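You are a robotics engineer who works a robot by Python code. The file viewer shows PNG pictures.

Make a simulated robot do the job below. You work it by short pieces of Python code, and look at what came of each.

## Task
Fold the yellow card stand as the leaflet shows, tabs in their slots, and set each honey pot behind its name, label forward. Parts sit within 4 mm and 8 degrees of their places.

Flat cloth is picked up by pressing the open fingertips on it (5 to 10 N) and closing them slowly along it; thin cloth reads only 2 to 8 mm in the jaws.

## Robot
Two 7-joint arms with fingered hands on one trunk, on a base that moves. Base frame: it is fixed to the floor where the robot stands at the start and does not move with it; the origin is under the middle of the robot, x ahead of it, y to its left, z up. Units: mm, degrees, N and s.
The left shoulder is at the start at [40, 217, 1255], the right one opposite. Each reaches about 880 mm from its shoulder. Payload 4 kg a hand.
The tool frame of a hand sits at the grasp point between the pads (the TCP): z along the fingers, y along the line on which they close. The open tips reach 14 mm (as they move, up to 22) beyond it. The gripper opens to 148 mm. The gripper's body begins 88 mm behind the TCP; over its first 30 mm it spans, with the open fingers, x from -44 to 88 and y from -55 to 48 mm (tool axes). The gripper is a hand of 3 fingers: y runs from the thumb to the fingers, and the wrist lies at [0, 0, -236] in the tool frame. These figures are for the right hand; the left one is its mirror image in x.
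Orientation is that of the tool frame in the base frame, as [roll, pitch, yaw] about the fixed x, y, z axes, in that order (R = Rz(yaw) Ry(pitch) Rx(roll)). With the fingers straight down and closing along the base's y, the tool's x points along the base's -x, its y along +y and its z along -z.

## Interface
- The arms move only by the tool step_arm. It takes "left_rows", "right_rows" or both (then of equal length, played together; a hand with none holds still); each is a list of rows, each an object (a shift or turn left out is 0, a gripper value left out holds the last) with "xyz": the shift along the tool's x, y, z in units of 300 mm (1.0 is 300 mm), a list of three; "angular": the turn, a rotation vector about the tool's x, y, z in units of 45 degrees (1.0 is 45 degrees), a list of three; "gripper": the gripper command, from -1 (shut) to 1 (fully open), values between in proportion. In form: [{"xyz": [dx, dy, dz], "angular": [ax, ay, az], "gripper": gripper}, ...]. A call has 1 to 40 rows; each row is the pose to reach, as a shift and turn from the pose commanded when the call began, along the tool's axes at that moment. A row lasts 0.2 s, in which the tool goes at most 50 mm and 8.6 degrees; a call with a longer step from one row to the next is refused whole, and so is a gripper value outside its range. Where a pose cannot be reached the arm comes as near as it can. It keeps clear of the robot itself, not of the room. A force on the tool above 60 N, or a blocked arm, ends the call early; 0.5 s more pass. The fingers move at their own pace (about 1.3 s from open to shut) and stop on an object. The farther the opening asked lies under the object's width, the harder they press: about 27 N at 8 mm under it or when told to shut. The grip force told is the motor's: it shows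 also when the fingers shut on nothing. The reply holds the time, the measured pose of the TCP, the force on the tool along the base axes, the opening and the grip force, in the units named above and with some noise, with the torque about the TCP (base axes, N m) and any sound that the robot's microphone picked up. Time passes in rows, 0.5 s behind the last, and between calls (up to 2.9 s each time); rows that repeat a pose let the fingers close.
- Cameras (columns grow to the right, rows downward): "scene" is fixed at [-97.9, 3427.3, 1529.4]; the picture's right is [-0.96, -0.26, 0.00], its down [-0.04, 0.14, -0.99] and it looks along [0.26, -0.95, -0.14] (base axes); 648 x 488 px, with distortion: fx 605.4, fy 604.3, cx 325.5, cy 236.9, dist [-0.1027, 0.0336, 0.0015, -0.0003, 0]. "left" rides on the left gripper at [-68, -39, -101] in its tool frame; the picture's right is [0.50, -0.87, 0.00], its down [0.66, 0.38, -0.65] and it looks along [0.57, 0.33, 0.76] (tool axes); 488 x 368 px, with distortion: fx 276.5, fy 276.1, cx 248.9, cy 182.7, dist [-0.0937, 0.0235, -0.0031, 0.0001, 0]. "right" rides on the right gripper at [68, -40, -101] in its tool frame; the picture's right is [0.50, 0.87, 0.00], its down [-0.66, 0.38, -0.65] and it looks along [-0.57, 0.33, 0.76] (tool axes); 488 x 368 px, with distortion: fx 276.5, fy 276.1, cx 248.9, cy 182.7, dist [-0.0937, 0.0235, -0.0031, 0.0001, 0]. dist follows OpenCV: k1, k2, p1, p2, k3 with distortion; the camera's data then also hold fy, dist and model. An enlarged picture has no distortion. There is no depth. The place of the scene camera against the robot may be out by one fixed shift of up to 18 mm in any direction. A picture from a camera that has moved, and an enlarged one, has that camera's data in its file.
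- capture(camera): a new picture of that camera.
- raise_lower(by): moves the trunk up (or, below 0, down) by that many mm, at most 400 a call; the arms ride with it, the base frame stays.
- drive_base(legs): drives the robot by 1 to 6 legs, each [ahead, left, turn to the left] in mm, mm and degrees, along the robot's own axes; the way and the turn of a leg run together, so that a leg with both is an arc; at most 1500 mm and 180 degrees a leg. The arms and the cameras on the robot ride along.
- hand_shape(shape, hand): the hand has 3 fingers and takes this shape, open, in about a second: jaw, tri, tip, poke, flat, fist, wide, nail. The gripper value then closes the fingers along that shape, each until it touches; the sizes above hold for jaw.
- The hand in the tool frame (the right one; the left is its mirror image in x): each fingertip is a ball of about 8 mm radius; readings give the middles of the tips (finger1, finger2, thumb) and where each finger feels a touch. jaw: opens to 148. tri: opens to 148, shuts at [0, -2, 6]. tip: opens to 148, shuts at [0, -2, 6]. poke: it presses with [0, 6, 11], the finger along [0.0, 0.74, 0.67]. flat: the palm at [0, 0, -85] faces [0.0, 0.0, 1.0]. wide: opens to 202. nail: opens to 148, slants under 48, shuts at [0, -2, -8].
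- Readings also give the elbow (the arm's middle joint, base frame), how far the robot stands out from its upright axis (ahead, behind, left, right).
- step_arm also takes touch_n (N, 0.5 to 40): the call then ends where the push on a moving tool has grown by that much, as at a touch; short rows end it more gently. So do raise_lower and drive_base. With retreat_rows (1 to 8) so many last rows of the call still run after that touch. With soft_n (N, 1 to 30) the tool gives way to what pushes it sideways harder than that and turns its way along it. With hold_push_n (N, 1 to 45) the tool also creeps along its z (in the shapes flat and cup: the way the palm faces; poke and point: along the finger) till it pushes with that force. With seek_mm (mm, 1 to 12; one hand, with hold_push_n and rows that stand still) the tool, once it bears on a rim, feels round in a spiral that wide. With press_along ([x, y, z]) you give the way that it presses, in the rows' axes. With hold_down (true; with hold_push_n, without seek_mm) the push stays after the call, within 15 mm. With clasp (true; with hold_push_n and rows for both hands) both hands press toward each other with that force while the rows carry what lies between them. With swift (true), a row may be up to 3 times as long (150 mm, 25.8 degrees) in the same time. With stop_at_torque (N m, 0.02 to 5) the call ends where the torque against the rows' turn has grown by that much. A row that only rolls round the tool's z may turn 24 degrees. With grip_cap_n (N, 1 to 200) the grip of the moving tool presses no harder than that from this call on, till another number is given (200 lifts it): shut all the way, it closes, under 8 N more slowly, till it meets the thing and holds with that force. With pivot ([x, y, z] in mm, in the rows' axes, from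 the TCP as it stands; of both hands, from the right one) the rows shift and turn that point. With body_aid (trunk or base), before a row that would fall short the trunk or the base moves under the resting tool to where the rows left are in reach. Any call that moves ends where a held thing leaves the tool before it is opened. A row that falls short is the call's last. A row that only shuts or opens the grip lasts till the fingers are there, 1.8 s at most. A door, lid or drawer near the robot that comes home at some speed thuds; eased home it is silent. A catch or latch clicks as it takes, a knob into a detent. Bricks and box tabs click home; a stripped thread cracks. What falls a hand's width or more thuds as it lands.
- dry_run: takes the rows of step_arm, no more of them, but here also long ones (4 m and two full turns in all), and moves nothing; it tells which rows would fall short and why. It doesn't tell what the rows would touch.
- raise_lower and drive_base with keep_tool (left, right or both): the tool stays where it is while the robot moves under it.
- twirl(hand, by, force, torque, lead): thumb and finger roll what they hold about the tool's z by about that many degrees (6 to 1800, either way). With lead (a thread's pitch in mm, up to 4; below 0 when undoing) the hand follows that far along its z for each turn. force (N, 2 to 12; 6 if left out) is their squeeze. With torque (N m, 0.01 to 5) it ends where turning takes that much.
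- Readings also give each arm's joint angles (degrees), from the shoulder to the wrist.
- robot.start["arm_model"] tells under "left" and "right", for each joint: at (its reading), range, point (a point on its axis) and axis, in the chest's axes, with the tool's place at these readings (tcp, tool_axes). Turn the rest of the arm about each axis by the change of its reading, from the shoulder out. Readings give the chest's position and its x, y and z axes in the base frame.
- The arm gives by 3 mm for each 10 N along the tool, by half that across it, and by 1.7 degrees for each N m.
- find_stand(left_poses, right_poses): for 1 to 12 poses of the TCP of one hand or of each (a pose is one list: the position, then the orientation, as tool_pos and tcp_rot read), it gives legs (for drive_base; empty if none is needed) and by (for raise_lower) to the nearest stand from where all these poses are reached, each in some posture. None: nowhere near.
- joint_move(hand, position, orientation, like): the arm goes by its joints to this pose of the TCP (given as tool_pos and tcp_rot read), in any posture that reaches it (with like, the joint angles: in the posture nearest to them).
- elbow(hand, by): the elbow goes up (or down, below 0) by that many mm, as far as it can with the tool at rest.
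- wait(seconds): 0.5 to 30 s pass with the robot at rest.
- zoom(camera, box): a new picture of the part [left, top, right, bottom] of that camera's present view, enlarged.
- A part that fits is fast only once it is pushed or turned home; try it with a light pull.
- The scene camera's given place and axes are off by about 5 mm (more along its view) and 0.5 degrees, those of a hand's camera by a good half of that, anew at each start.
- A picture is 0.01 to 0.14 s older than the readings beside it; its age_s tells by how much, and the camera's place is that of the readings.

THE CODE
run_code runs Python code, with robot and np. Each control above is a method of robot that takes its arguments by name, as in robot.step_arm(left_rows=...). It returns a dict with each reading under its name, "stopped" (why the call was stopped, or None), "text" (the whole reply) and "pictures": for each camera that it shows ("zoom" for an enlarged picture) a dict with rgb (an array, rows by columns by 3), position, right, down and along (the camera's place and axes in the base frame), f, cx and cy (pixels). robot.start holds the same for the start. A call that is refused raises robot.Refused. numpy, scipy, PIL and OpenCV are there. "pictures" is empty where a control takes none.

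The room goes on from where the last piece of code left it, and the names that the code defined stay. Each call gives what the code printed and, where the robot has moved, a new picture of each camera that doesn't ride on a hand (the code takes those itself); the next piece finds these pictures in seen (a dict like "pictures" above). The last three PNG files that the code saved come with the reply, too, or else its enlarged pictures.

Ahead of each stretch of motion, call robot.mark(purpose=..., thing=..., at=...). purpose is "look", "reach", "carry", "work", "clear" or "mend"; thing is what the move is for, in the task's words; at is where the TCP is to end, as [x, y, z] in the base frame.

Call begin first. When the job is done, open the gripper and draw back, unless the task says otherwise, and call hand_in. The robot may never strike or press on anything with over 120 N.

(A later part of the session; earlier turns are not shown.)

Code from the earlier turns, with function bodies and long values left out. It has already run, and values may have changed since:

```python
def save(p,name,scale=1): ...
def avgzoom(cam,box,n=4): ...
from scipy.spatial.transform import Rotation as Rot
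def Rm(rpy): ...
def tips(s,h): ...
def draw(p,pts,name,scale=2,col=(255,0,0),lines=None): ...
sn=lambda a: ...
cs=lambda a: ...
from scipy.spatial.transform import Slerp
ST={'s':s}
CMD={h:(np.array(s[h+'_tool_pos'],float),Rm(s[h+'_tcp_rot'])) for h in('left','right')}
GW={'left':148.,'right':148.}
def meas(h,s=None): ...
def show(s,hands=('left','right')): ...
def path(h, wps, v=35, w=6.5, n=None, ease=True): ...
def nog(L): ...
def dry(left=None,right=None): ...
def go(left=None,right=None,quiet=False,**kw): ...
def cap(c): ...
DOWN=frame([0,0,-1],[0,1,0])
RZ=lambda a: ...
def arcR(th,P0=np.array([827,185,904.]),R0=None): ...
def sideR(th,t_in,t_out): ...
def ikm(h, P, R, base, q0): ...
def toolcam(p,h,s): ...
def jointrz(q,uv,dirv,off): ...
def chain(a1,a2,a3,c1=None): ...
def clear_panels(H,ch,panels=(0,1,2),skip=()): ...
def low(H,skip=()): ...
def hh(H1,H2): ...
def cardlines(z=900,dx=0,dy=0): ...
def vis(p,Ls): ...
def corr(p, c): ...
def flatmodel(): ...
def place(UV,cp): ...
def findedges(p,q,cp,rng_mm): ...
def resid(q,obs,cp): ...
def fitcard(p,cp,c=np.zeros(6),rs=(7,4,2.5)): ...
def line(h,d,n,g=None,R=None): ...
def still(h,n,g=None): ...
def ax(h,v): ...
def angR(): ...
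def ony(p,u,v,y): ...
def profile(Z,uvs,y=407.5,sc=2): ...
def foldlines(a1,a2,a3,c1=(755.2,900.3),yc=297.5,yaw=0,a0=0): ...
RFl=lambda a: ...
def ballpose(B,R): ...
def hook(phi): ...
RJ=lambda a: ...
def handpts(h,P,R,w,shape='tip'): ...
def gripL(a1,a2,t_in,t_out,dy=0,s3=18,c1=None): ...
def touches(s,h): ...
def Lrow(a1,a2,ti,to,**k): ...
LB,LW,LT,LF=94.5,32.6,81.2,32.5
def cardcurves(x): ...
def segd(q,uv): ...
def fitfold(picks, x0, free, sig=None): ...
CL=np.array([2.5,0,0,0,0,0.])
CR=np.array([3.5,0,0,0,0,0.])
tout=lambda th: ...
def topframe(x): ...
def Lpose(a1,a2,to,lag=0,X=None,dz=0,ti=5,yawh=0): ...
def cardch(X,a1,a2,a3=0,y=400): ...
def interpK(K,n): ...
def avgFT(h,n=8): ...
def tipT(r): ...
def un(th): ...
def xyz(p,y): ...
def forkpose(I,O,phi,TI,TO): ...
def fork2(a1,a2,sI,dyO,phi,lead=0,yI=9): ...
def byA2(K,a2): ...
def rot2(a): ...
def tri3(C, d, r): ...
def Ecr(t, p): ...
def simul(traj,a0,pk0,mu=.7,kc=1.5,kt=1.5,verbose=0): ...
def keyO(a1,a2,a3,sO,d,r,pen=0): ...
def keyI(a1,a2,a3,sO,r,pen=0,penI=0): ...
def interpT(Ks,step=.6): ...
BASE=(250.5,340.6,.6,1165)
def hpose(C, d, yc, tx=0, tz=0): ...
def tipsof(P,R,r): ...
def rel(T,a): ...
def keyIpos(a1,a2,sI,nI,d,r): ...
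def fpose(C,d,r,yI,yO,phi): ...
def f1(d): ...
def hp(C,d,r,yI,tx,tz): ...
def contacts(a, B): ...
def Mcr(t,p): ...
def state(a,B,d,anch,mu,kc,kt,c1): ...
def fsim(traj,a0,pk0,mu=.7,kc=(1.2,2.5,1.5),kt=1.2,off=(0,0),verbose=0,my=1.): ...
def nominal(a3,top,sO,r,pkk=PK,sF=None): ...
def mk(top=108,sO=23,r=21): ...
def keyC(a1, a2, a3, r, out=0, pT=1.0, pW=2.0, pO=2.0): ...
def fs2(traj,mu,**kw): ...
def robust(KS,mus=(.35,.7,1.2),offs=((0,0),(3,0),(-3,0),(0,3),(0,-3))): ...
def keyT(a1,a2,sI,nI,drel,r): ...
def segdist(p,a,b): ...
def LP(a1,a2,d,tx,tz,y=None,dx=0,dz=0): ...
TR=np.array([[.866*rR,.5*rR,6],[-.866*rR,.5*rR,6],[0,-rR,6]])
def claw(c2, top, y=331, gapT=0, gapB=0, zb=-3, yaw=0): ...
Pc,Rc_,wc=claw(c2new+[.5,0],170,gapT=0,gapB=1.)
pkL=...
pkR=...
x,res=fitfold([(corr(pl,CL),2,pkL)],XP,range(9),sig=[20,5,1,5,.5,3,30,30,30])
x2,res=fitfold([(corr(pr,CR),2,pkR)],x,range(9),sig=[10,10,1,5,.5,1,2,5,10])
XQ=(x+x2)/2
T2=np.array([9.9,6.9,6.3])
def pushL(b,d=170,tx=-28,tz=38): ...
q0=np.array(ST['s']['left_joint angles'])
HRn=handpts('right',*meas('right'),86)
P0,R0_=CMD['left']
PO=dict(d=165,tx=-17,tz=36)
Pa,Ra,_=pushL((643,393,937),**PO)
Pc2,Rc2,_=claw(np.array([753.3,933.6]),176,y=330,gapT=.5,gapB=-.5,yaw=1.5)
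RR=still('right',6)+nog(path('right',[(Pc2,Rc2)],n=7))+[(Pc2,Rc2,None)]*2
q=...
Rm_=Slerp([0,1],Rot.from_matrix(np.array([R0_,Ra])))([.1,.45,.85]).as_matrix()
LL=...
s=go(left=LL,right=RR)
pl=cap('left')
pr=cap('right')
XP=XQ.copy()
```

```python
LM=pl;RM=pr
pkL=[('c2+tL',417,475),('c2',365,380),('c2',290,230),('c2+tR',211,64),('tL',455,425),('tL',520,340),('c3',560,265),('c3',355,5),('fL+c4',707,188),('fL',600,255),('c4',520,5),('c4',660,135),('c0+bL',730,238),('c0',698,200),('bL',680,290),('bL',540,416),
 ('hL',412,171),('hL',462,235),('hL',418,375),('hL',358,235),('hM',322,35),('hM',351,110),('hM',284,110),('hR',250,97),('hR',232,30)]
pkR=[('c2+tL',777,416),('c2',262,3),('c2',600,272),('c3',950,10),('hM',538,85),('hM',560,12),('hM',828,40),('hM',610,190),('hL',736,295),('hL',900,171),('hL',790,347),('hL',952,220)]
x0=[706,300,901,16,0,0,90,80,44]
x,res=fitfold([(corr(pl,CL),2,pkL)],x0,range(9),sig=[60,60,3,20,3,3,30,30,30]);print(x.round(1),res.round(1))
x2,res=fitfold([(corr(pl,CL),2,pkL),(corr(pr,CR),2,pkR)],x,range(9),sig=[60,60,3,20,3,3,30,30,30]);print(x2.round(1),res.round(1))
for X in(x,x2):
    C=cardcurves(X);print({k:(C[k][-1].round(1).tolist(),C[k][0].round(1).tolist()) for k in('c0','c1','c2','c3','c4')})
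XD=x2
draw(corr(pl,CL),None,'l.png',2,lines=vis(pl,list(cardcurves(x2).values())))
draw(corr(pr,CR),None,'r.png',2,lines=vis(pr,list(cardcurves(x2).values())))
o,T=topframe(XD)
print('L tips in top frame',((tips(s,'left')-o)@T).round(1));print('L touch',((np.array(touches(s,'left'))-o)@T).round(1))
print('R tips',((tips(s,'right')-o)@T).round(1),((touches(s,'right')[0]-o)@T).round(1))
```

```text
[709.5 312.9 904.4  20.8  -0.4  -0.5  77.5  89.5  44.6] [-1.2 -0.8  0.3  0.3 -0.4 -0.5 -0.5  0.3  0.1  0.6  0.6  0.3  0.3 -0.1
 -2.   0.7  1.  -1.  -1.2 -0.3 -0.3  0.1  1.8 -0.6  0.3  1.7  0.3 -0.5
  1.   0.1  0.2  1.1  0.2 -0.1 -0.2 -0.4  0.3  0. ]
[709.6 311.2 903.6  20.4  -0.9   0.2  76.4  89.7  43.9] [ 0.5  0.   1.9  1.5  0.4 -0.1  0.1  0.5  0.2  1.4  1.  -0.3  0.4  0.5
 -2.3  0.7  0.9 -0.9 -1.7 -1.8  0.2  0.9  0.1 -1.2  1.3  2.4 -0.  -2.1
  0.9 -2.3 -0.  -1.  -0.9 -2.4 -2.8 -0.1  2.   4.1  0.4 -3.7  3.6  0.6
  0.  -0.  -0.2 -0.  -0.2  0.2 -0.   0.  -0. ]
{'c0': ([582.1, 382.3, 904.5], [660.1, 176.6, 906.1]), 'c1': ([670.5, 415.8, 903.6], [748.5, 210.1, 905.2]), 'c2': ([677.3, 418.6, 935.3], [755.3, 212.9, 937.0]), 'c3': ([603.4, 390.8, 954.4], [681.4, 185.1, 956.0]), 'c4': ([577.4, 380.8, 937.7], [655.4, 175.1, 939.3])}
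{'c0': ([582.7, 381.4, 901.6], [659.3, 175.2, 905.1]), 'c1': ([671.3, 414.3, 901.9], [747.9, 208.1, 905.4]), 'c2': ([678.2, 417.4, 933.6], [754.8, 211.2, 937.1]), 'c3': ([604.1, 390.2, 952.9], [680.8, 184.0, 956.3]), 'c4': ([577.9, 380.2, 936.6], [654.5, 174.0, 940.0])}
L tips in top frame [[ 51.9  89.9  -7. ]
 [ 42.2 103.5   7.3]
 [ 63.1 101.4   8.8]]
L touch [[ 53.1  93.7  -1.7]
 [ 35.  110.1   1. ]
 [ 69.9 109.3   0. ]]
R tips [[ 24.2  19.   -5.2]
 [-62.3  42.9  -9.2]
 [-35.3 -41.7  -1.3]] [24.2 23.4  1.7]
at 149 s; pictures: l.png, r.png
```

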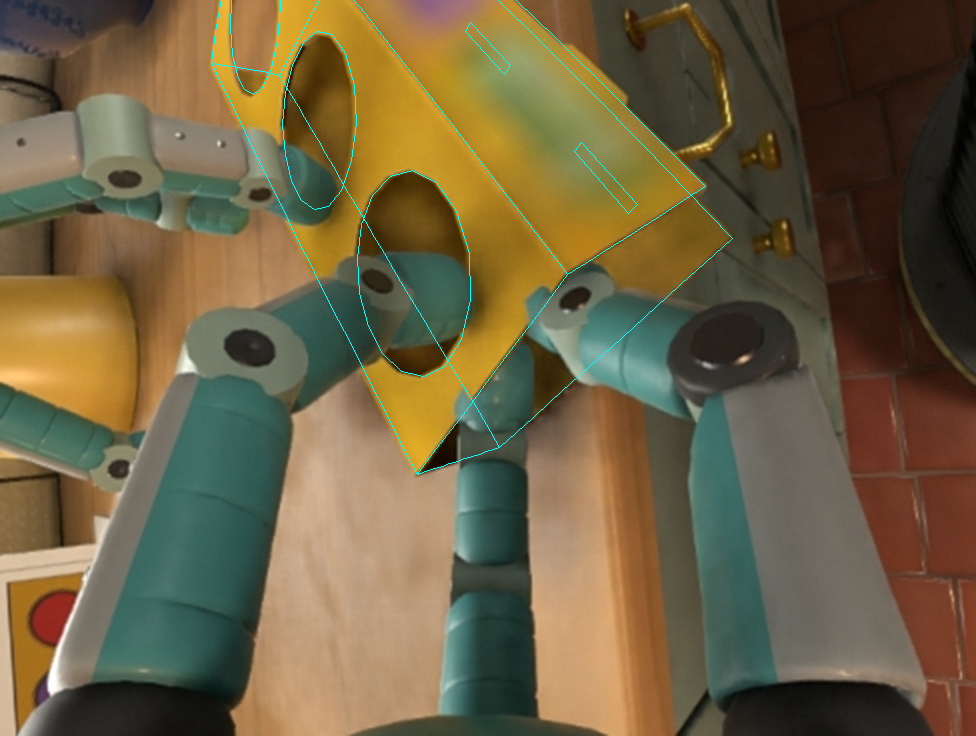

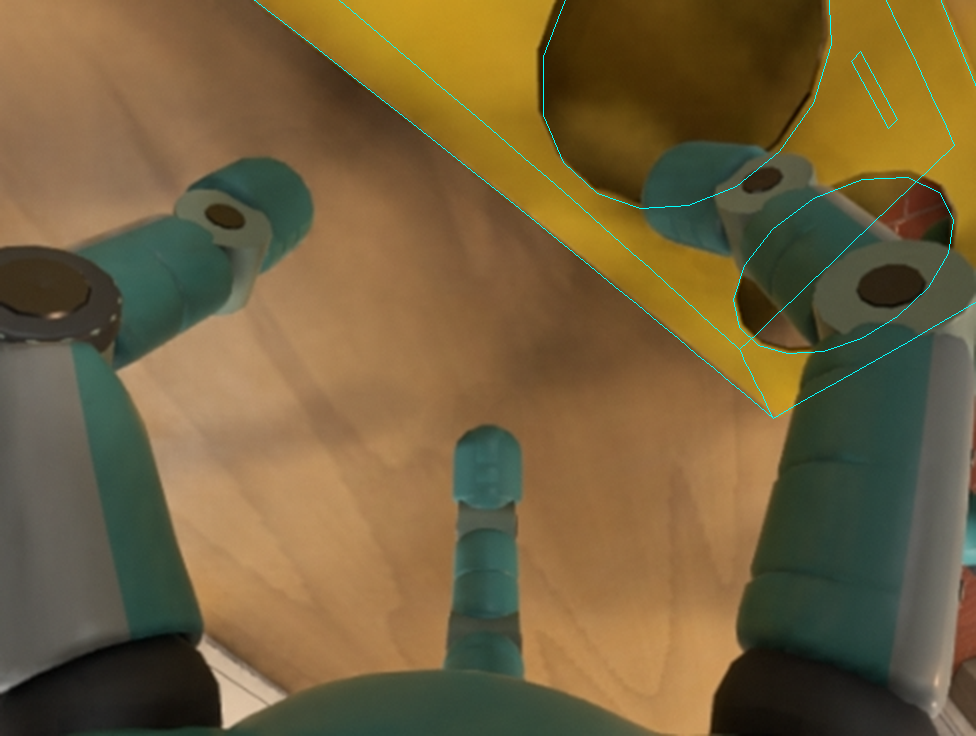

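```python
gT2=np.array([-1.5,.5,5.])
P0,R0_=CMD['left'];G0=P0+R0_@gT2;print(G0)
def GP(G,d,tx,tz):
    R=hpose((0,0),d,0,tx,tz)[1];return np.array(G,float)-R@gT2,R,None
LL=nog(path('left',[GP(G0+[30,7,-1],168,-15,30),GP((720,404,940.5),171,-13,24)],v=10,w=4,n=13))
LL=[(P0,R0_,None)]*2+LL
PR0=CMD['right'][0]
RR=nog(path('right',[(PR0+[1,-3,12],CMD['right'][1]),(PR0+[7,0,29],Rc_)],v=10,n=5))
RR=RR+[RR[-1]]*(len(LL)-len(RR))
q=np.array(ST['s']['left_joint angles'])
for i in(4,8,14):
    q,e,el=ikm('left',*LL[i][:2],BASE,q);H=handpts('left',*LL[i][:2],2);print(q.round(0),round(e,1),low(H)[:1],hh(H,handpts('right',*RR[i][:2],86)))
print((RR[-1][0]+TR@RR[-1][1].T).round(0))
robot.mark(purpose='mend',thing='card stand: slide it back from the counter edge',at=[float(a) for a in LL[-1][0]])
s=go(left=still('left',1,0.),grip_cap_n=12)
print(tips(s,'left').round(1),touches(s,'left'))
pl=cap('left');draw(corr(pl,CL),None,'l.png',2,lines=vis(pl,list(cardcurves(XD).values())))
```

```text
[634.57 386.49 945.69]
[  39.   49.  -46.  133. -122.   62. -137.] 0.0 [('fA2', 29.3)] (54.9, 'fB2', 'fA2')
[  38.   48.  -44.  125. -111.   58. -150.] 0.0 [('fA2', 27.6)] (51.4, 'fB2', 'fA2')
[  39.   46.  -44.  114.  -98.   56. -166.] 0.0 [('fA1', 23.4)] (34.5, 'fB2', 'fB2')
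[[693. 331. 980.]
 [767. 376. 958.]
 [767. 287. 958.]]
t 149.9 stopped: None
  left pos [632.9, 393.0, 946.0] rot [155.4, 49.7, 75.9] F [-1.3, 2.8, -2.5] M [-0.01, 0.06, 0.09] w 5.3 gf 11.9
    tips [[-5.0, 3.1, 4.2], [6.7, 1.1, 6.1], [0.4, -7.9, 3.9]] q [42.0, 47.9, -48.2, 138.0, -129.6, 69.6, -127.8]
  > left_mean force: [-1.22, 2.95, -1.37]
  > left_touch: [-, [18.8, 15.3, -12.6], -]
  > right_mean force: [1.35, -3.09, 3.66]
  > right_touch: [[41.8, 31.1, 10.3], -, -]
  > left joints allow a turn about the tool's z of: [120.0, -350.0]
[[636.1 386.9 948.2]
 [636.4 392.6 937.6]
 [626.3 389.5 941.3]] [None, array([647.6, 415.9, 943.2]), None]
at 150 s; pictures: scene, l.png
```

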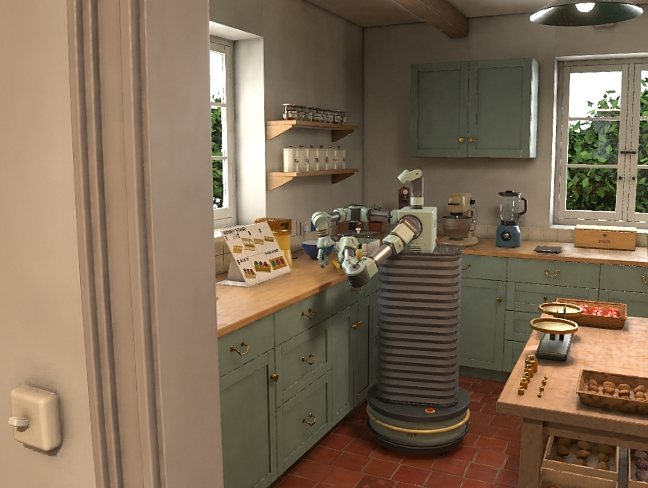

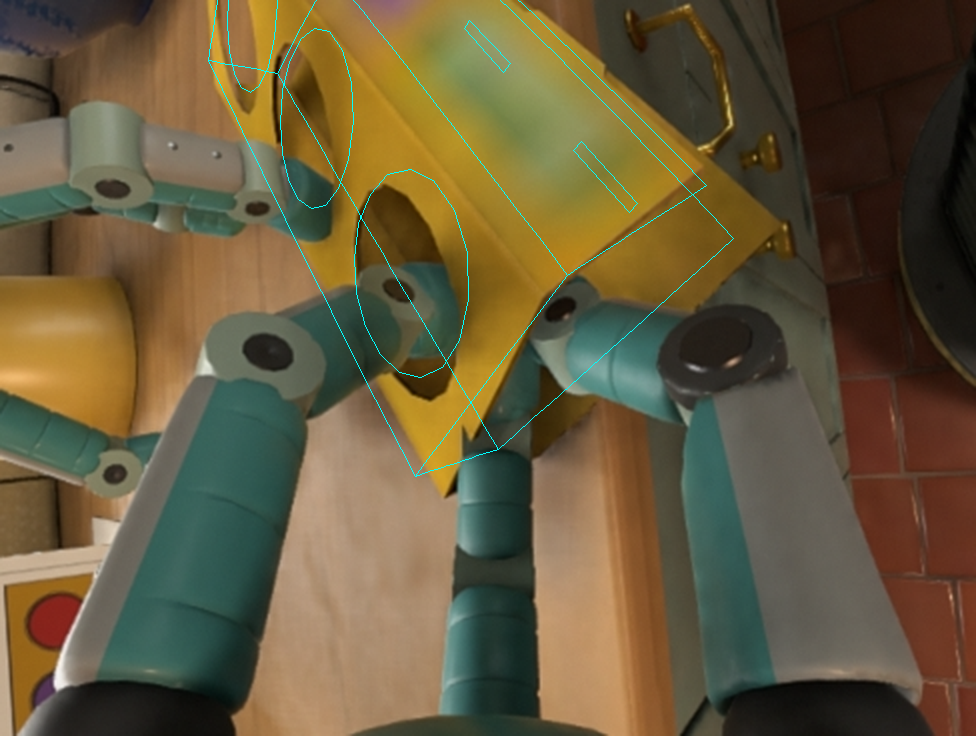

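```python
pr=cap('right');save(pl,'l2.png',2);save(pr,'r.png',2)
pkL=[('c2+tL',446,497),('c2',372,385),('c2',280,225),('c2+tR',213,77),('tL',462,462),('tL',505,378),('c3',520,285),('c3',400,130),('fL+c4',690,172),('fL',600,250),('c4',510,5),('c4',650,125),('c0+bL',779,222),('c0',710,157),('bL',710,295),('bL',545,450),
 ('hL',392,183),('hL',450,260),('hL',428,399),('hL',357,240),('hM',298,43),('hM',330,130),('hM',275,100),('hR',250,115)]
x,res=fitfold([(corr(pl,CL),2,pkL)],XD,range(9),sig=[60,60,20,20,20,20,30,30,30]);print(x.round(1),res.round(1))
C=cardcurves(x);print({k:(C[k][-1].round(1).tolist(),C[k][0].round(1).tolist()) for k in('c0','c1','c2','c3','c4')})
XE=x
draw(corr(pl,CL),None,'l.png',2,lines=vis(pl,list(cardcurves(x).values())))
draw(corr(pr,CR),None,'r.png',2,lines=vis(pr,list(cardcurves(x).values())))
o,T=topframe(x)
print('L tips in top frame',((tips(s,'left')-o)@T).round(1));print('L touch',((np.array(touches(s,'left')[1])-o)@T).round(1))
print('R tips',((tips(s,'right')-o)@T).round(1),((touches(s,'right')[0]-o)@T).round(1))
```

```text
[700.8 318.1 902.9  22.7  -0.9  -1.6  66.2  89.1  41. ] [-0.4  0.   4.4  5.8 -0.5 -1.3 -0.5  0.6  2.1  1.5 -0.   2.9 -0.4  0.2
 -1.3  0.4  0.7 -0.5 -1.9 -1.4 -4.4 -4.7  0.9  0.3 -2.3 -0.1  0.9 -0.7
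 -0.1  0.1 -0.   0.1 -0.  -0.1 -0.3 -0.  -0.1]
{'c0': ([571.3, 383.2, 903.7], [656.1, 180.2, 907.2]), 'c1': ([658.4, 419.6, 901.1], [743.3, 216.6, 904.6]), 'c2': ([671.1, 425.4, 930.6], [756.0, 222.4, 934.1]), 'c3': ([603.7, 397.9, 966.5], [688.6, 194.9, 970.0]), 'c4': ([574.8, 385.6, 958.3], [659.6, 182.7, 961.8])}
L tips in top frame [[50.  87.7  5.4]
 [43.  93.  13.7]
 [54.1 94.  15.1]]
L touch [ 28.3 110.1  -0.1]
R tips [[ 26.5  16.7  -5.8]
 [-57.6  30.3 -27.3]
 [-29.9 -53.1 -12.1]] [24.2 21.  -1.6]
at 150 s; pictures: l2.png, l.png, r.png
```

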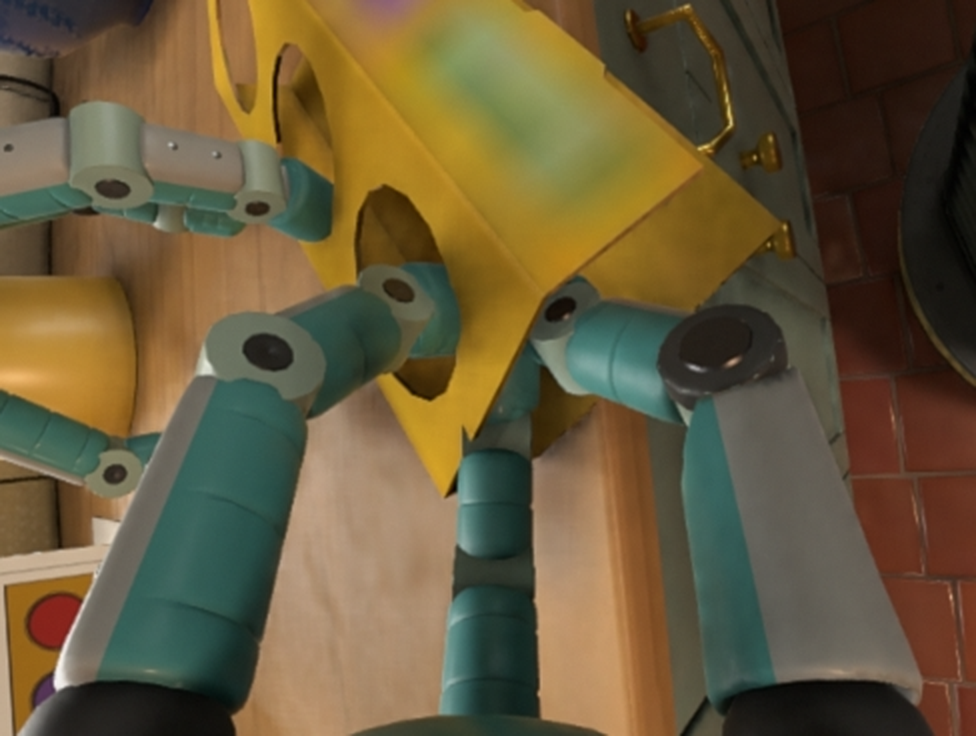

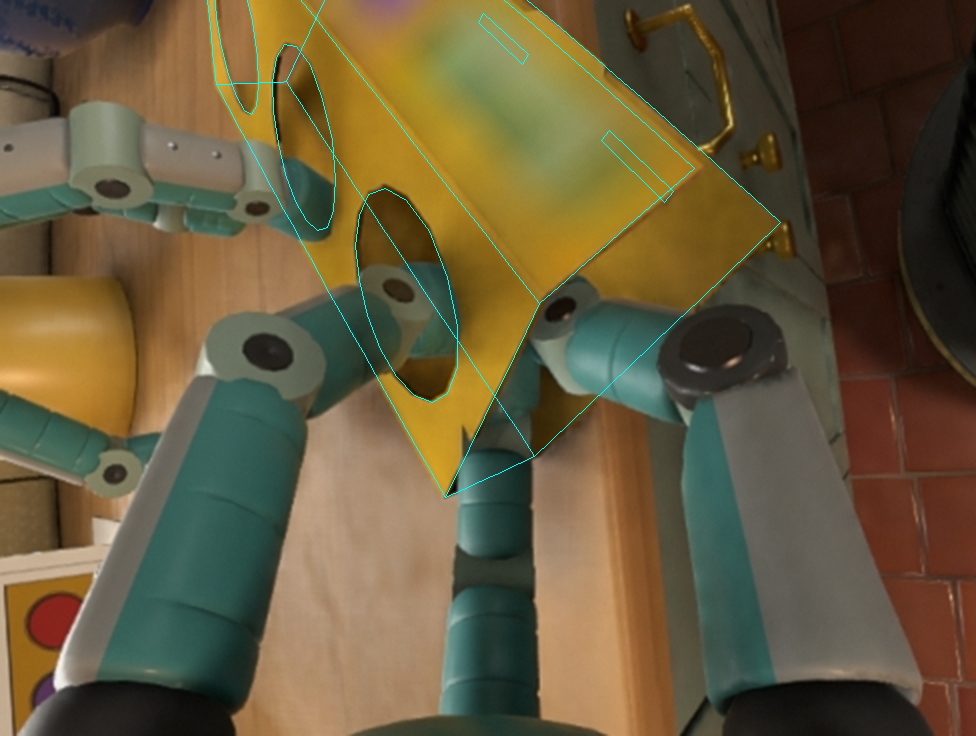

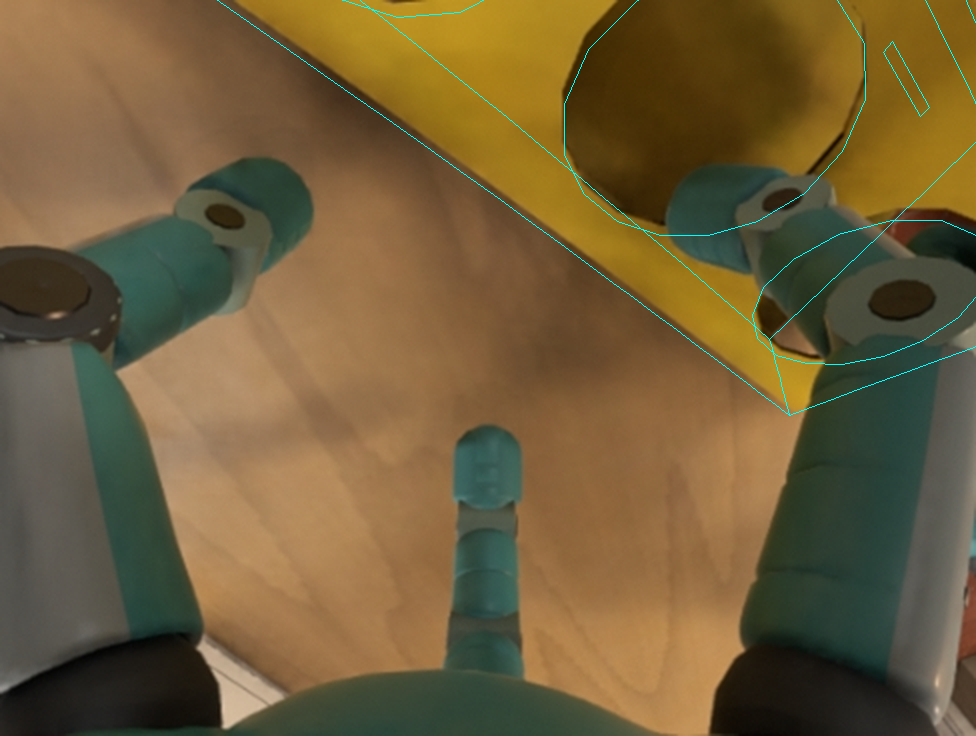

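```python
P0,R0_=CMD['left'];G0=P0+R0_@gT2
LL=nog(path('left',[GP(G0+[40,7,-7],164,-13,34),GP((724,398,930),163,-7,30)],v=10,w=4,n=15))
LL=[(P0,R0_,None)]*3+LL
PR0=CMD['right'][0]
RR=nog(path('right',[(PR0+[1,-3,12],CMD['right'][1]),(PR0+[7,0,31],Rc_)],v=10,n=5))
RR=RR+[RR[-1]]*(len(LL)-len(RR))
q=np.array(ST['s']['left_joint angles'])
for i in(5,10,17):
    q,e,el=ikm('left',*LL[i][:2],BASE,q);H=handpts('left',*LL[i][:2],2);print(q.round(0),round(e,1),low(H)[:1],hh(H,handpts('right',*RR[i][:2],86)))
assert e<2
robot.mark(purpose='mend',thing='card stand: slide it back from the counter edge',at=[float(a) for a in LL[-1][0]])
s=go(left=LL,right=RR)
print(tips(s,'left').round(1),touches(s,'left'));print(tips(s,'right').round(1))
pl=cap('left');pr=cap('right');save(pl,'l2.png',2);save(pr,'r.png',2)
```

```text
[  41.   48.  -47.  133. -123.   66. -134.] 0.0 [('fA2', 27.2)] (55.3, 'fB1', 'fA2')
[  42.   46.  -46.  123. -113.   65. -146.] 0.0 [('fA2', 21.0)] (51.1, 'fB1', 'fA2')
[  44.   42.  -45.  109. -102.   69. -163.] 0.0 [('fA1', 13.0)] (27.8, 'fB1', 'fB2')
t 154.1 stopped: None
  left pos [721.9, 403.6, 929.1] rot [158.6, 56.1, 71.3] F [-1.1, 0.3, 1.7] M [0.05, 0.05, 0.04] w 0.1 gf 12.2
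    tips [[-5.2, 2.7, 6.0], [5.8, 2.5, 6.0], [0.9, -7.3, 6.2]] q [46.4, 43.3, -48.3, 109.9, -102.1, 67.6, -160.2]
  right pos [744.4, 331.9, 972.3] rot [171.0, -14.9, -149.0] F [-0.3, -0.1, -0.6] M [0.02, 0.0, 0.01] w 86.4 gf 0.0
    tips [[43.7, 26.3, 6.2], [-44.2, 26.4, 6.7], [-0.1, -51.1, 6.4]] q [97.1, 9.3, -96.4, 71.4, -105.6, 116.9, 83.3]
  > left_touch: [-, [26.7, 13.5, -3.6], -]
  > left joints allow a turn about the tool's z of: [10.0, -360.0]
  > right joints allow a turn about the tool's z of: [90.0, -250.0]
[[724.2 395.7 930.8]
 [726.  401.5 921.7]
 [715.5 398.9 923.6]] [None, array([739.5, 420.6, 911.6]), None]
[[693.9 333.  981.6]
 [766.5 376.8 958.5]
 [766.8 287.7 958.4]]
at 154 s; pictures: scene, l2.png, r.png
```

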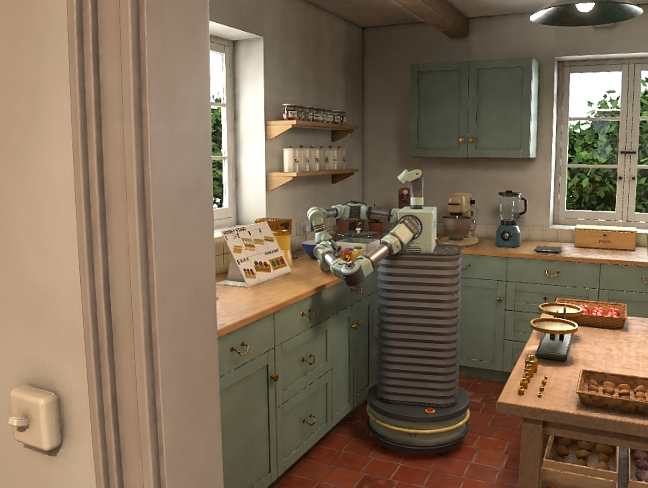

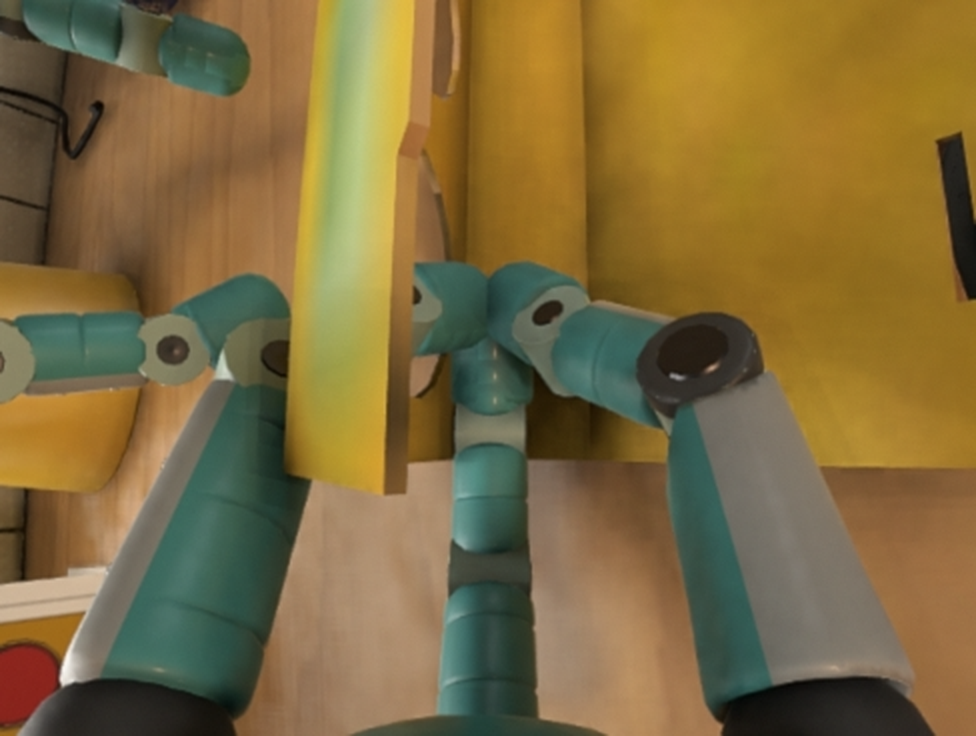

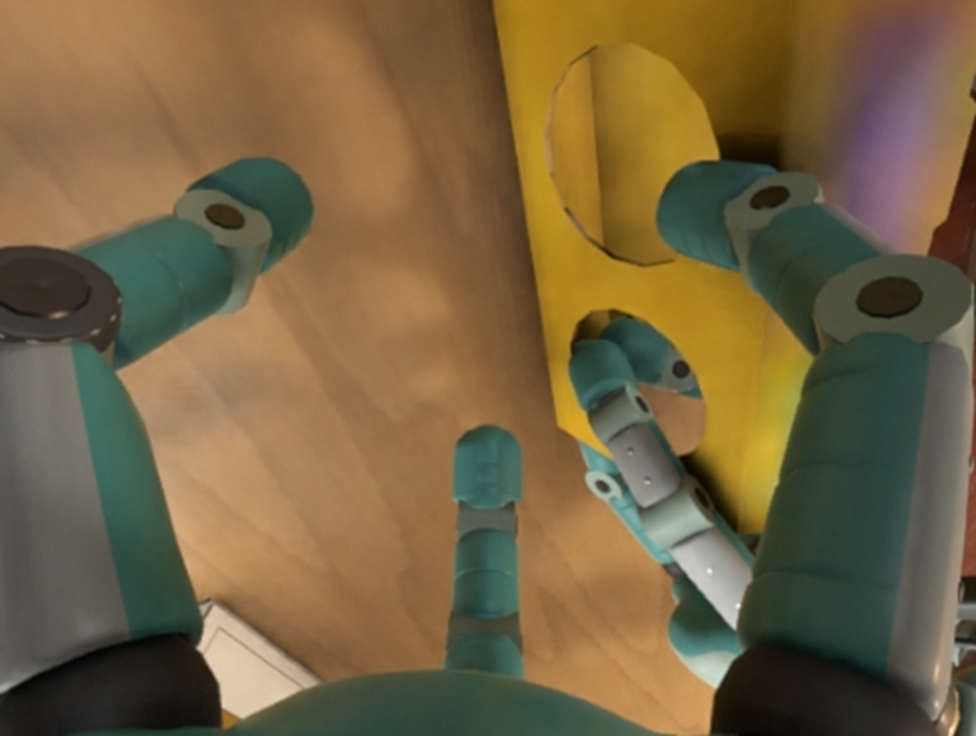

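```python
LN=pl;RN_=pr
pkL=[('c3',312,100),('c3',295,330),('c3+fL',286,471),('fL+c4',396,493),('c4',405,200),('c2',468,100),('c2',467,240),('c1',583,50),('c1',587,250),('c1+bL',590,461),('bL',900,467),('wL',430,461),('sL',950,135),('sL',970,300),('hL',442,220),('hL',425,392),('hM',447,97),('hM',459,40)]
pkR=[('c2+tL',558,427),('c2',494,5),('c2',530,250),('c3',787,100),('c3',757,440),('c3+tL',738,532),('c4',972,115),('hM',610,43),('hM',548,130),('hM',650,265),('hM',715,140),('hL',605,310),('hL',572,350),('hL',705,420),('c1',594,70),('c1',603,235)]
x0=[712,310,901,5,0,0,20,100,45]
x,res=fitfold([(corr(pl,CL),2,pkL),(corr(pr,CR),2,pkR)],x0,range(9),sig=[60,60,5,20,5,5,60,60,60]);print(x.round(1),res.round(1))
C=cardcurves(x);print({k:(C[k][-1].round(1).tolist(),C[k][0].round(1).tolist()) for k in('c0','c1','c2','c3','c4')})
XN=x
draw(corr(pl,CL),None,'l.png',2,lines=vis(pl,list(cardcurves(x).values())))
draw(corr(pr,CR),None,'r.png',2,lines=vis(pr,list(cardcurves(x).values())))
o,T=topframe(x)
print('L tips in top frame',((tips(s,'left')-o)@T).round(1));print('L touch',((np.array(touches(s,'left')[1])-o)@T).round(1))
print('R tips',((tips(s,'right')-o)@T).round(1))
zs=avgzoom('scene',[290,230,370,290],3);save(zs,'z.png',1.5)
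```

```text
[681.  330.4 903.8 -21.1  -0.5 -13.5  34.8  92.8  47.2] [  0.3  -0.1   0.5   0.5   0.2  -0.6   0.3   1.2  -0.   -2.   -1.9  -2.4
  -0.9  -0.3 -12.3   0.    0.1  -1.5   0.4  -0.3   0.3   0.3  -0.4   0.5
   1.4   1.9  -3.   -0.   -2.6  -5.8  -6.4  -0.8   4.4  -0.1  -2.5  -0.2
   1.6  -1.7   0.4  -0.5   0.3   0.6  -1.3  -0.1  -2.7   0.2  -0.1   0. ]
{'c0': ([634.9, 466.2, 924.8], [555.8, 260.9, 926.8]), 'c1': ([720.5, 433.0, 902.8], [641.5, 227.7, 904.8]), 'c2': ([748.9, 422.2, 914.6], [669.8, 216.9, 916.7]), 'c3': ([718.2, 434.8, 988.7], [639.1, 229.5, 990.8]), 'c4': ([689.5, 446.0, 999.1], [610.4, 240.7, 1001.2])}
L tips in top frame [[20.1 76.3  5.9]
 [11.9 82.4 10. ]
 [17.3 76.2 17.2]]
L touch [  0.6 105.2   8.8]
R tips [[ 68.1   6.3  -9.4]
 [ 26.4  73.6 -47.7]
 [ 12.3  -9.5 -76.8]]
at 154 s; pictures: l.png, r.png, z.png
```

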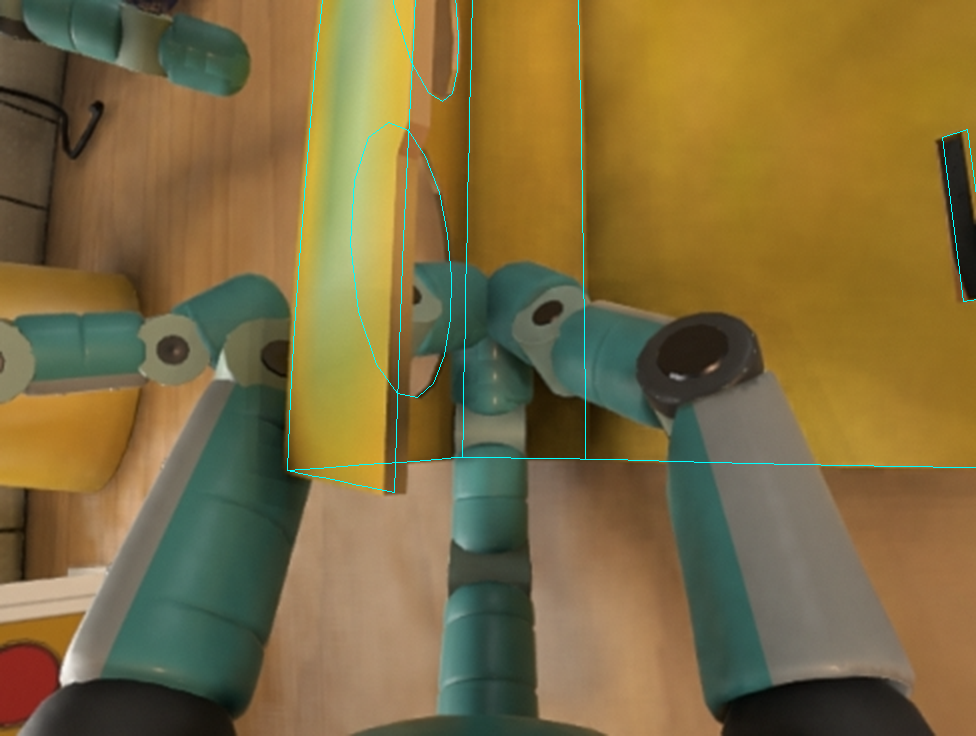

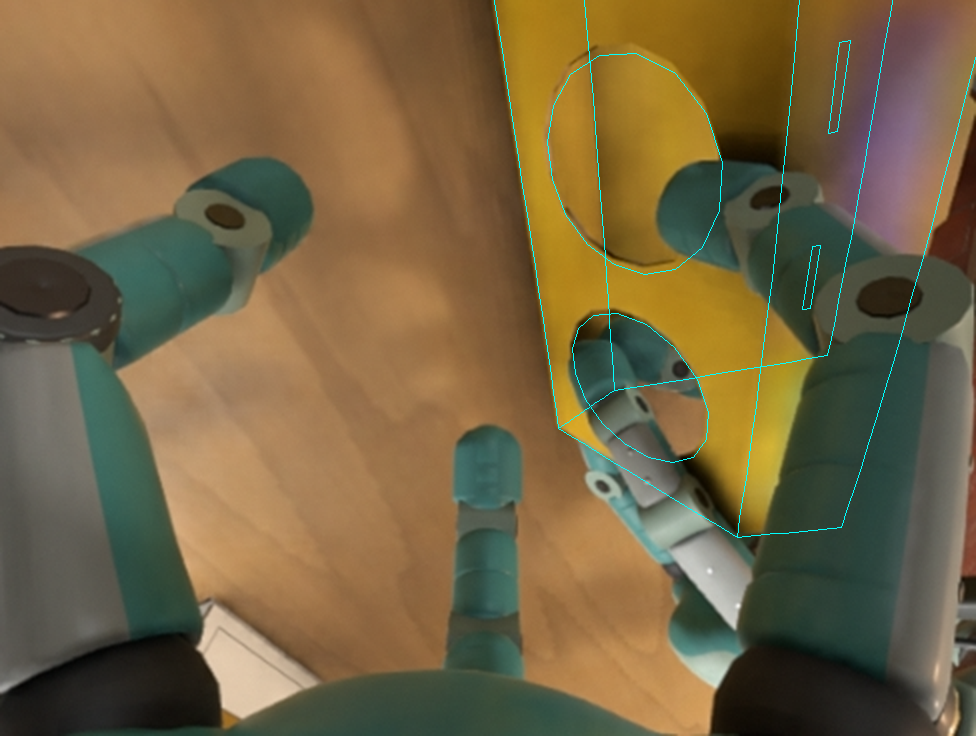

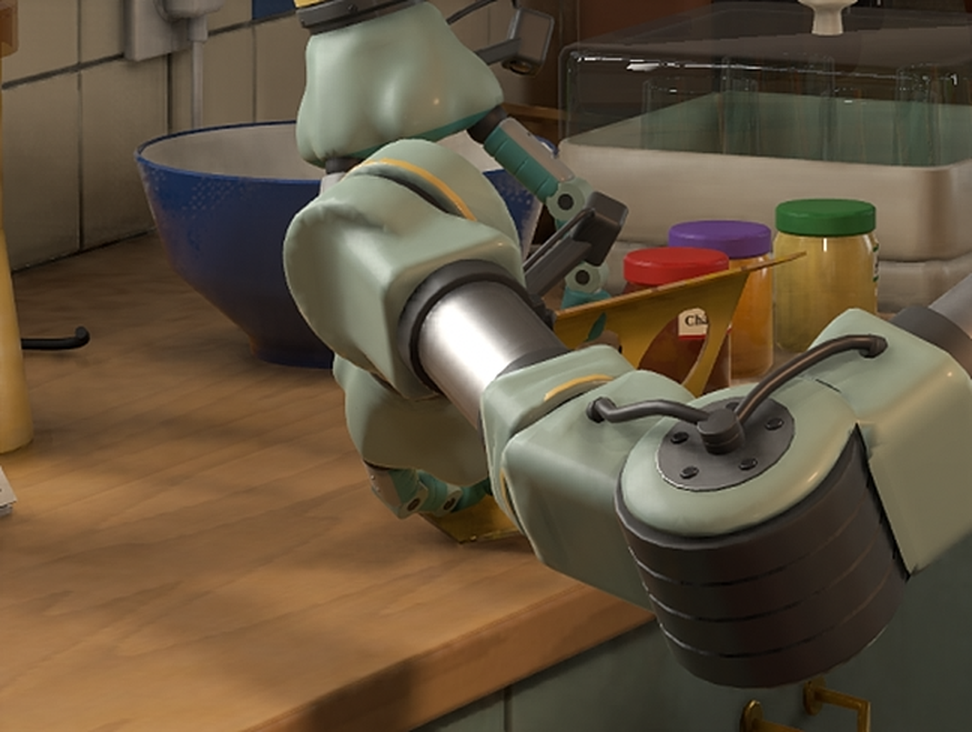

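```python
def cardframe(x): return np.array(x[:3],float),Rm([x[4],0,x[3]])
def cdist(x,Pts):
    # distance of points from each panel (base, back wall, top with holes, front wall)
    o,Q=cardframe(x);q=(np.atleast_2d(Pts)-o)@Q;a0=x[5]
    ch=np.vstack([[-LB*cs(a0),-LB*sn(a0)],chain(a0+x[6],x[7],x[8],(0,0))]);out=[]
    for i in range(4):
        d=ch[i+1]-ch[i];L=np.linalg.norm(d);u=d/L;n=np.array([-u[1],u[0]]);r=q[:,[0,2]]-ch[i];s_=r@u;nn=r@n
        ds=np.maximum(0,np.maximum(-s_,s_-L));dy=np.maximum(0,np.abs(q[:,1])-110);dp=np.hypot(ds,dy)
        if i==2:
            for yc in(-70,0,70): dp=np.maximum(dp,27-np.hypot(s_-40.6,q[:,1]-yc))
        out.append(np.hypot(dp,nn)-.75)
    return np.array(out).T
def cc(H,x,skip=(),panels=(0,1,2,3),k=2):
    nm,P,r=H;D=cdist(x,P)-r[:,None];o={}
    for i,n_ in enumerate(nm):
        if n_ in skip: continue
        for j in panels: o[(n_,j)]=min(o.get((n_,j),1e9),round(float(D[i,j]),1))
    return sorted([(v,)+k_ for k_,v in o.items()])[:k]
HLn=handpts('left',*meas('left'),0);print(cc(HLn,XN,k=6))
o,Q=cardframe(XN);qR0=np.array(ST['s']['right_joint angles'])
TS=np.array([[7,4,6],[-7,4,6],[0,-8,6.]])*1.2;TS[:,2]=6
def pinR(cx,cy,az,lean,spin):
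    # az: where the wrist leans to (180 = toward the robot); spin: yaw of the hand (30 = finger1 toward the robot)
    k=np.array([-sn(az),cs(az),0]);R=Rot.from_rotvec(k*np.radians(lean)).as_matrix()@RZ(spin)@DOWN
    T=TS@R.T;i=T[:,2].argmin();p=o+Q@np.array([cx,cy,0]);p[2]=909
    return p-T[i],R,i
XF_=XN.copy();XF_[5]=0;XF_[6]=21.3
for cx,cy,az,lean,spin in((-44,0,159,25,9),(-44,0,180,25,30),(-44,0,200,27,50),(-44,0,200,27,30),(-40,-30,190,28,30),(-30,-70,220,35,70),(-15,-100,249,45,99),(-15,-100,249,45,39),(-25,-95,235,42,85),(-25,-95,235,42,25)):
    P,R,i=pinR(cx,cy,az,lean,spin);q,e,el=ikm('right',P,R,BASE,qR0);H=handpts('right',P,R,4)
    print((cx,cy,az,lean,spin),P.round(0),i,q.round(0),round(e,1),el.round(0),cc(H,XF_,panels=(1,2,3)),hh(H,HLn)[0],low(H)[0])
```

```text
[(-1.2, 'fA1', 2), (-1.2, 'fB2', 2), (-0.9, 'fB1', 2), (-0.8, 'fA2', 2), (0.1, 'fA2', 1), (0.8, 'fA1', 1)]
(-44, 0, 159, 25, 9) [646. 344. 919.] 0 [  91.    5.  -98.  123. -155.  128.  154.] 0.0 [ 660.  124. 1169.] [(8.7, 'fB0', 3), (9.0, 'th0', 3)] 40.8 ('fA2', 0.1)
(-44, 0, 180, 25, 30) [646. 346. 919.] 0 [  93.   10. -100.  129. -153.  115.  143.] 0.0 [ 659.   95. 1179.] [(-2.5, 'th0', 3), (2.4, 'palm', 3)] 44.1 ('fA2', 0.1)
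(-44, 0, 200, 27, 50) [645. 348. 919.] 0 [  92.   15. -101.  134. -155.  105.  129.] 0.0 [ 654.   58. 1173.] [(-6.8, 'th0', 3), (-4.9, 'palm', 3)] 51.3 ('fA2', 0.1)
(-44, 0, 200, 27, 30) [646. 345. 918.] 0 [  88.   17.  -96.  134. -159.  111.  144.] 0.0 [ 652.   51. 1149.] [(-6.2, 'palm', 3), (-3.8, 'th0', 3)] 50.3 ('fA2', 0.1)
(-40, -30, 190, 28, 30) [639. 316. 919.] 0 [  92.   17. -102.  138. -159.  113.  148.] 0.0 [ 653.   51. 1175.] [(-2.6, 'palm', 3), (-1.7, 'th0', 3)] 74.7 ('fA2', 0.0)
(-30, -70, 220, 35, 70) [631. 279. 919.] 0 [ 106.   32. -123.  141. -155.   65.  129.] 29.2 [ 610.  -46. 1238.] [(-15.0, 'palm', 3), (-9.7, 'th0', 3)] 118.2 ('fA2', -0.2)
(-15, -100, 249, 45, 99) [632. 245. 920.] 0 [  73.   61.  -89.  139. -130.   51.   62.] 0.0 [ 494. -178. 1108.] [(-10.3, 'th1', 2), (2.8, 'th0', 2)] 148.2 ('fA2', -0.6)
(-15, -100, 249, 45, 39) [639. 239. 917.] 0 [  61.   60.  -74.  138. -128.   57.  113.] 0.0 [ 481. -178. 1074.] [(-6.9, 'th2', 1), (-4.6, 'fB0', 2)] 147.6 ('fA2', 0.1)
(-25, -95, 235, 42, 85) [625. 253. 920.] 0 [  95.   52. -116.  141. -149.   48.  100.] 26.9 [ 542. -146. 1176.] [(-7.3, 'th0', 2), (-7.3, 'th1', 2)] 144.5 ('fA2', -0.5)
(-25, -95, 235, 42, 25) [630. 246. 917.] 0 [  32.   41.  -34.  141. -153.  103.  102.] 22.1 [ 469. -101.  935.] [(-5.9, 'fB0', 3), (-1.0, 'th2', 1)] 145.0 ('fA2', 0.2)
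at 154 s; pictures: none, as the robot has not moved
```

```python
Pp,Rp,_=pinR(-44,0,159,25,9);zt=Rp[:,2]
CMD['right']=(meas('right')[0],CMD['right'][1]);GW['right']=86.
Rs=Slerp([0,1],Rot.from_matrix(np.array([CMD['right'][1],Rp])))([.25,.65,.95]).as_matrix()
RR=path('right',[(np.array([734,333,1012.]),Rs[0],45),(np.array([672,341,1034.]),Rs[1],4),(Pp-zt*78+[-3,1,0],Rs[2],4),(Pp-zt*25,Rp,4),(Pp+[0,0,-.5],Rp,4)],v=22,w=5,n=22)
q=qR0
for i,a in enumerate(RR):
    H=handpts('right',*a);q,e,el=ikm('right',a[0],a[1],BASE,q)
    print(i,a[0].round(0),round(a[2]),cc(H,XN,panels=(1,2,3),k=1),hh(H,HLn)[0],q.round(0),round(e,1))
t=dry(right=RR)
```

```text
0 [744. 332. 982.] 78 [(4.7, 'fA2', 2)] 32.6 [  98.   10.  -96.   73. -107.  116.   86.] 0.0
1 [742. 332. 992.] 69 [(9.1, 'fA2', 2)] 36.2 [  99.   10.  -95.   76. -107.  116.   90.] 0.0
2 [ 740.  332. 1001.] 61 [(13.2, 'fA2', 2)] 39.9 [ 100.   11.  -94.   79. -108.  115.   94.] 0.0
3 [ 736.  333. 1008.] 51 [(17.3, 'fA2', 2)] 43.9 [ 101.   12.  -93.   82. -110.  115.   98.] 0.0
4 [ 732.  333. 1014.] 43 [(20.0, 'fA2', 2)] 47.7 [ 101.   12.  -93.   86. -111.  114.  102.] 0.0
5 [ 726.  334. 1019.] 36 [(20.8, 'fA2', 2)] 50.4 [ 102.   13.  -92.   90. -113.  114.  107.] 0.0
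6 [ 716.  335. 1024.] 29 [(21.5, 'fA2', 2)] 54.0 [ 103.   13.  -91.   94. -115.  114.  112.] 0.0
7 [ 703.  337. 1029.] 22 [(22.1, 'fA2', 3)] 59.4 [ 104.   13.  -90.   99. -117.  114.  119.] 0.0
8 [ 689.  338. 1032.] 14 [(21.6, 'fA2', 3)] 66.8 [ 104.   13.  -89.  104. -119.  115.  125.] 0.0
9 [ 676.  340. 1034.] 6 [(20.0, 'fA2', 3)] 70.6 [ 105.   13.  -89.  109. -121.  116.  131.] 0.0
10 [ 662.  343. 1032.] 4 [(15.2, 'fA2', 3)] 63.4 [ 105.   11.  -89.  113. -124.  117.  137.] 0.0
11 [ 646.  347. 1025.] 4 [(12.0, 'fB2', 3)] 53.6 [ 105.   10.  -89.  117. -126.  118.  144.] 0.0
12 [ 630.  352. 1015.] 4 [(8.5, 'th2', 3)] 45.8 [ 105.    7.  -90.  121. -129.  119.  150.] 0.0
13 [ 618.  355. 1003.] 4 [(16.8, 'th2', 3)] 42.2 [ 104.    5.  -91.  124. -132.  121.  156.] 0.0
14 [612. 357. 992.] 4 [(23.1, 'th1', 3)] 41.8 [ 104.    3.  -93.  125. -135.  122.  160.] 0.0
15 [614. 356. 981.] 4 [(21.3, 'th1', 3)] 42.4 [ 103.    2.  -95.  126. -137.  122.  162.] 0.0
16 [619. 354. 969.] 4 [(16.6, 'th1', 3)] 44.4 [ 102.    2.  -96.  126. -139.  121.  162.] 0.0
17 [626. 351. 958.] 4 [(10.4, 'th1', 3)] 44.5 [ 101.    3.  -98.  125. -141.  120.  162.] 0.0
18 [633. 349. 947.] 4 [(5.6, 'fB0', 3)] 41.7 [ 100.    3. -100.  125. -142.  119.  163.] 0.0
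19 [638. 347. 937.] 4 [(6.3, 'fB0', 3)] 40.8 [  99.    3. -101.  124. -144.  118.  163.] 0.0
20 [642. 345. 927.] 4 [(7.5, 'fB0', 3)] 41.3 [  98.    4. -103.  124. -145.  117.  163.] 0.0
21 [646. 344. 918.] 4 [(8.9, 'fB0', 3)] 40.8 [  97.    4. -104.  123. -146.  117.  163.] 0.0
every row is in reach
right fingertips at the last pose, as now bent (base frame): [[606.0, 360.0, 892.0], [686.0, 376.0, 923.0], [654.0, 293.0, 924.0]]
at 154 s; pictures: scene
```

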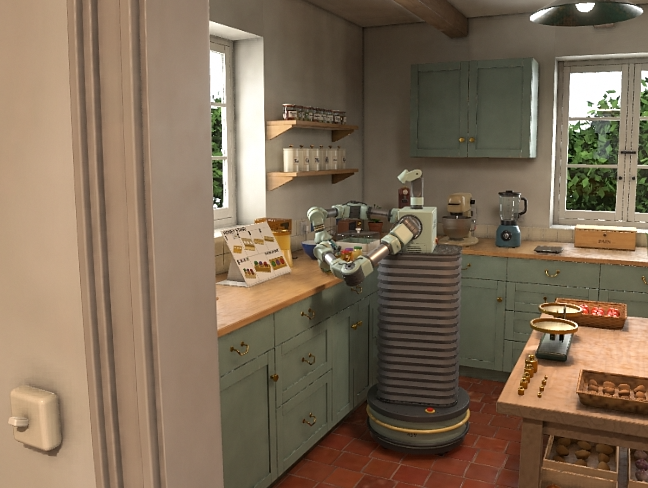

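```python
RR=path('right',[(np.array([735,333,1012.]),Rs[0],45),(np.array([670,341,1037.]),Rs[1],4),(Pp-zt*80+[-7,2,0],Rs[2],4),(Pp-zt*25+[-3,1,0],Rp,4),(Pp+[0,0,-.5],Rp,4)],v=22,w=5,n=22)
robot.mark(purpose='mend',thing='card stand: pin the base',at=[float(a) for a in Pp])
s=go(right=RR);show(s,['left'])
print(tips(s,'right').round(1),touches(s,'right'));print(touches(s,'left'))
pl=cap('left');pr=cap('right')
draw(corr(pl,CL),None,'l.png',2,lines=vis(pl,list(cardcurves(XF_).values())))
draw(corr(pr,CR),None,'r.png',2,lines=vis(pr,list(cardcurves(XF_).values())))
```

```text
t 158.9 stopped: None
  right pos [645.4, 344.2, 919.0] rot [-167.0, 21.2, -168.6] F [-1.4, 0.0, 1.3] M [0.01, 0.02, 0.0] w 4.8 gf 0.1
    tips [[7.8, 5.2, 5.7], [-8.1, 4.8, 6.2], [0.0, -10.3, 5.6]] q [97.7, 4.2, -103.9, 124.0, -145.0, 115.4, 163.7]
  > left_touch: [[-24.0, 8.8, -28.7], [24.8, 11.8, -3.6], -]
  > right_touch: [[10.4, 6.1, 14.2], -, -]
  > right joints allow a turn about the tool's z of: [20.0, -280.0]
t 158.9 stopped: None
  left pos [722.2, 403.7, 929.3] rot [158.5, 56.1, 71.2] F [0.5, 0.4, 2.1] M [0.04, 0.02, 0.02] w 0.1 gf 11.7
    tips [[-5.2, 2.7, 6.0], [5.8, 3.5, 5.1], [0.9, -7.3, 6.2]] q [46.4, 43.2, -48.3, 109.7, -102.1, 67.6, -160.3]
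  > left_touch: [[-24.0, 8.8, -28.7], [24.8, 11.8, -3.6], -]
  > right_touch: [[10.4, 6.1, 14.2], -, -]
  > right joints allow a turn about the tool's z of: [20.0, -280.0]
[[639.9 347.  909.9]
 [654.7 349.4 915.3]
 [648.7 333.4 916.1]] [array([640.7, 346.1, 901.1]), None, None]
[array([723.7, 415.3, 965.9]), array([737.9, 419.7, 913. ]), None]
at 159 s; pictures: scene, l.png, r.png
```

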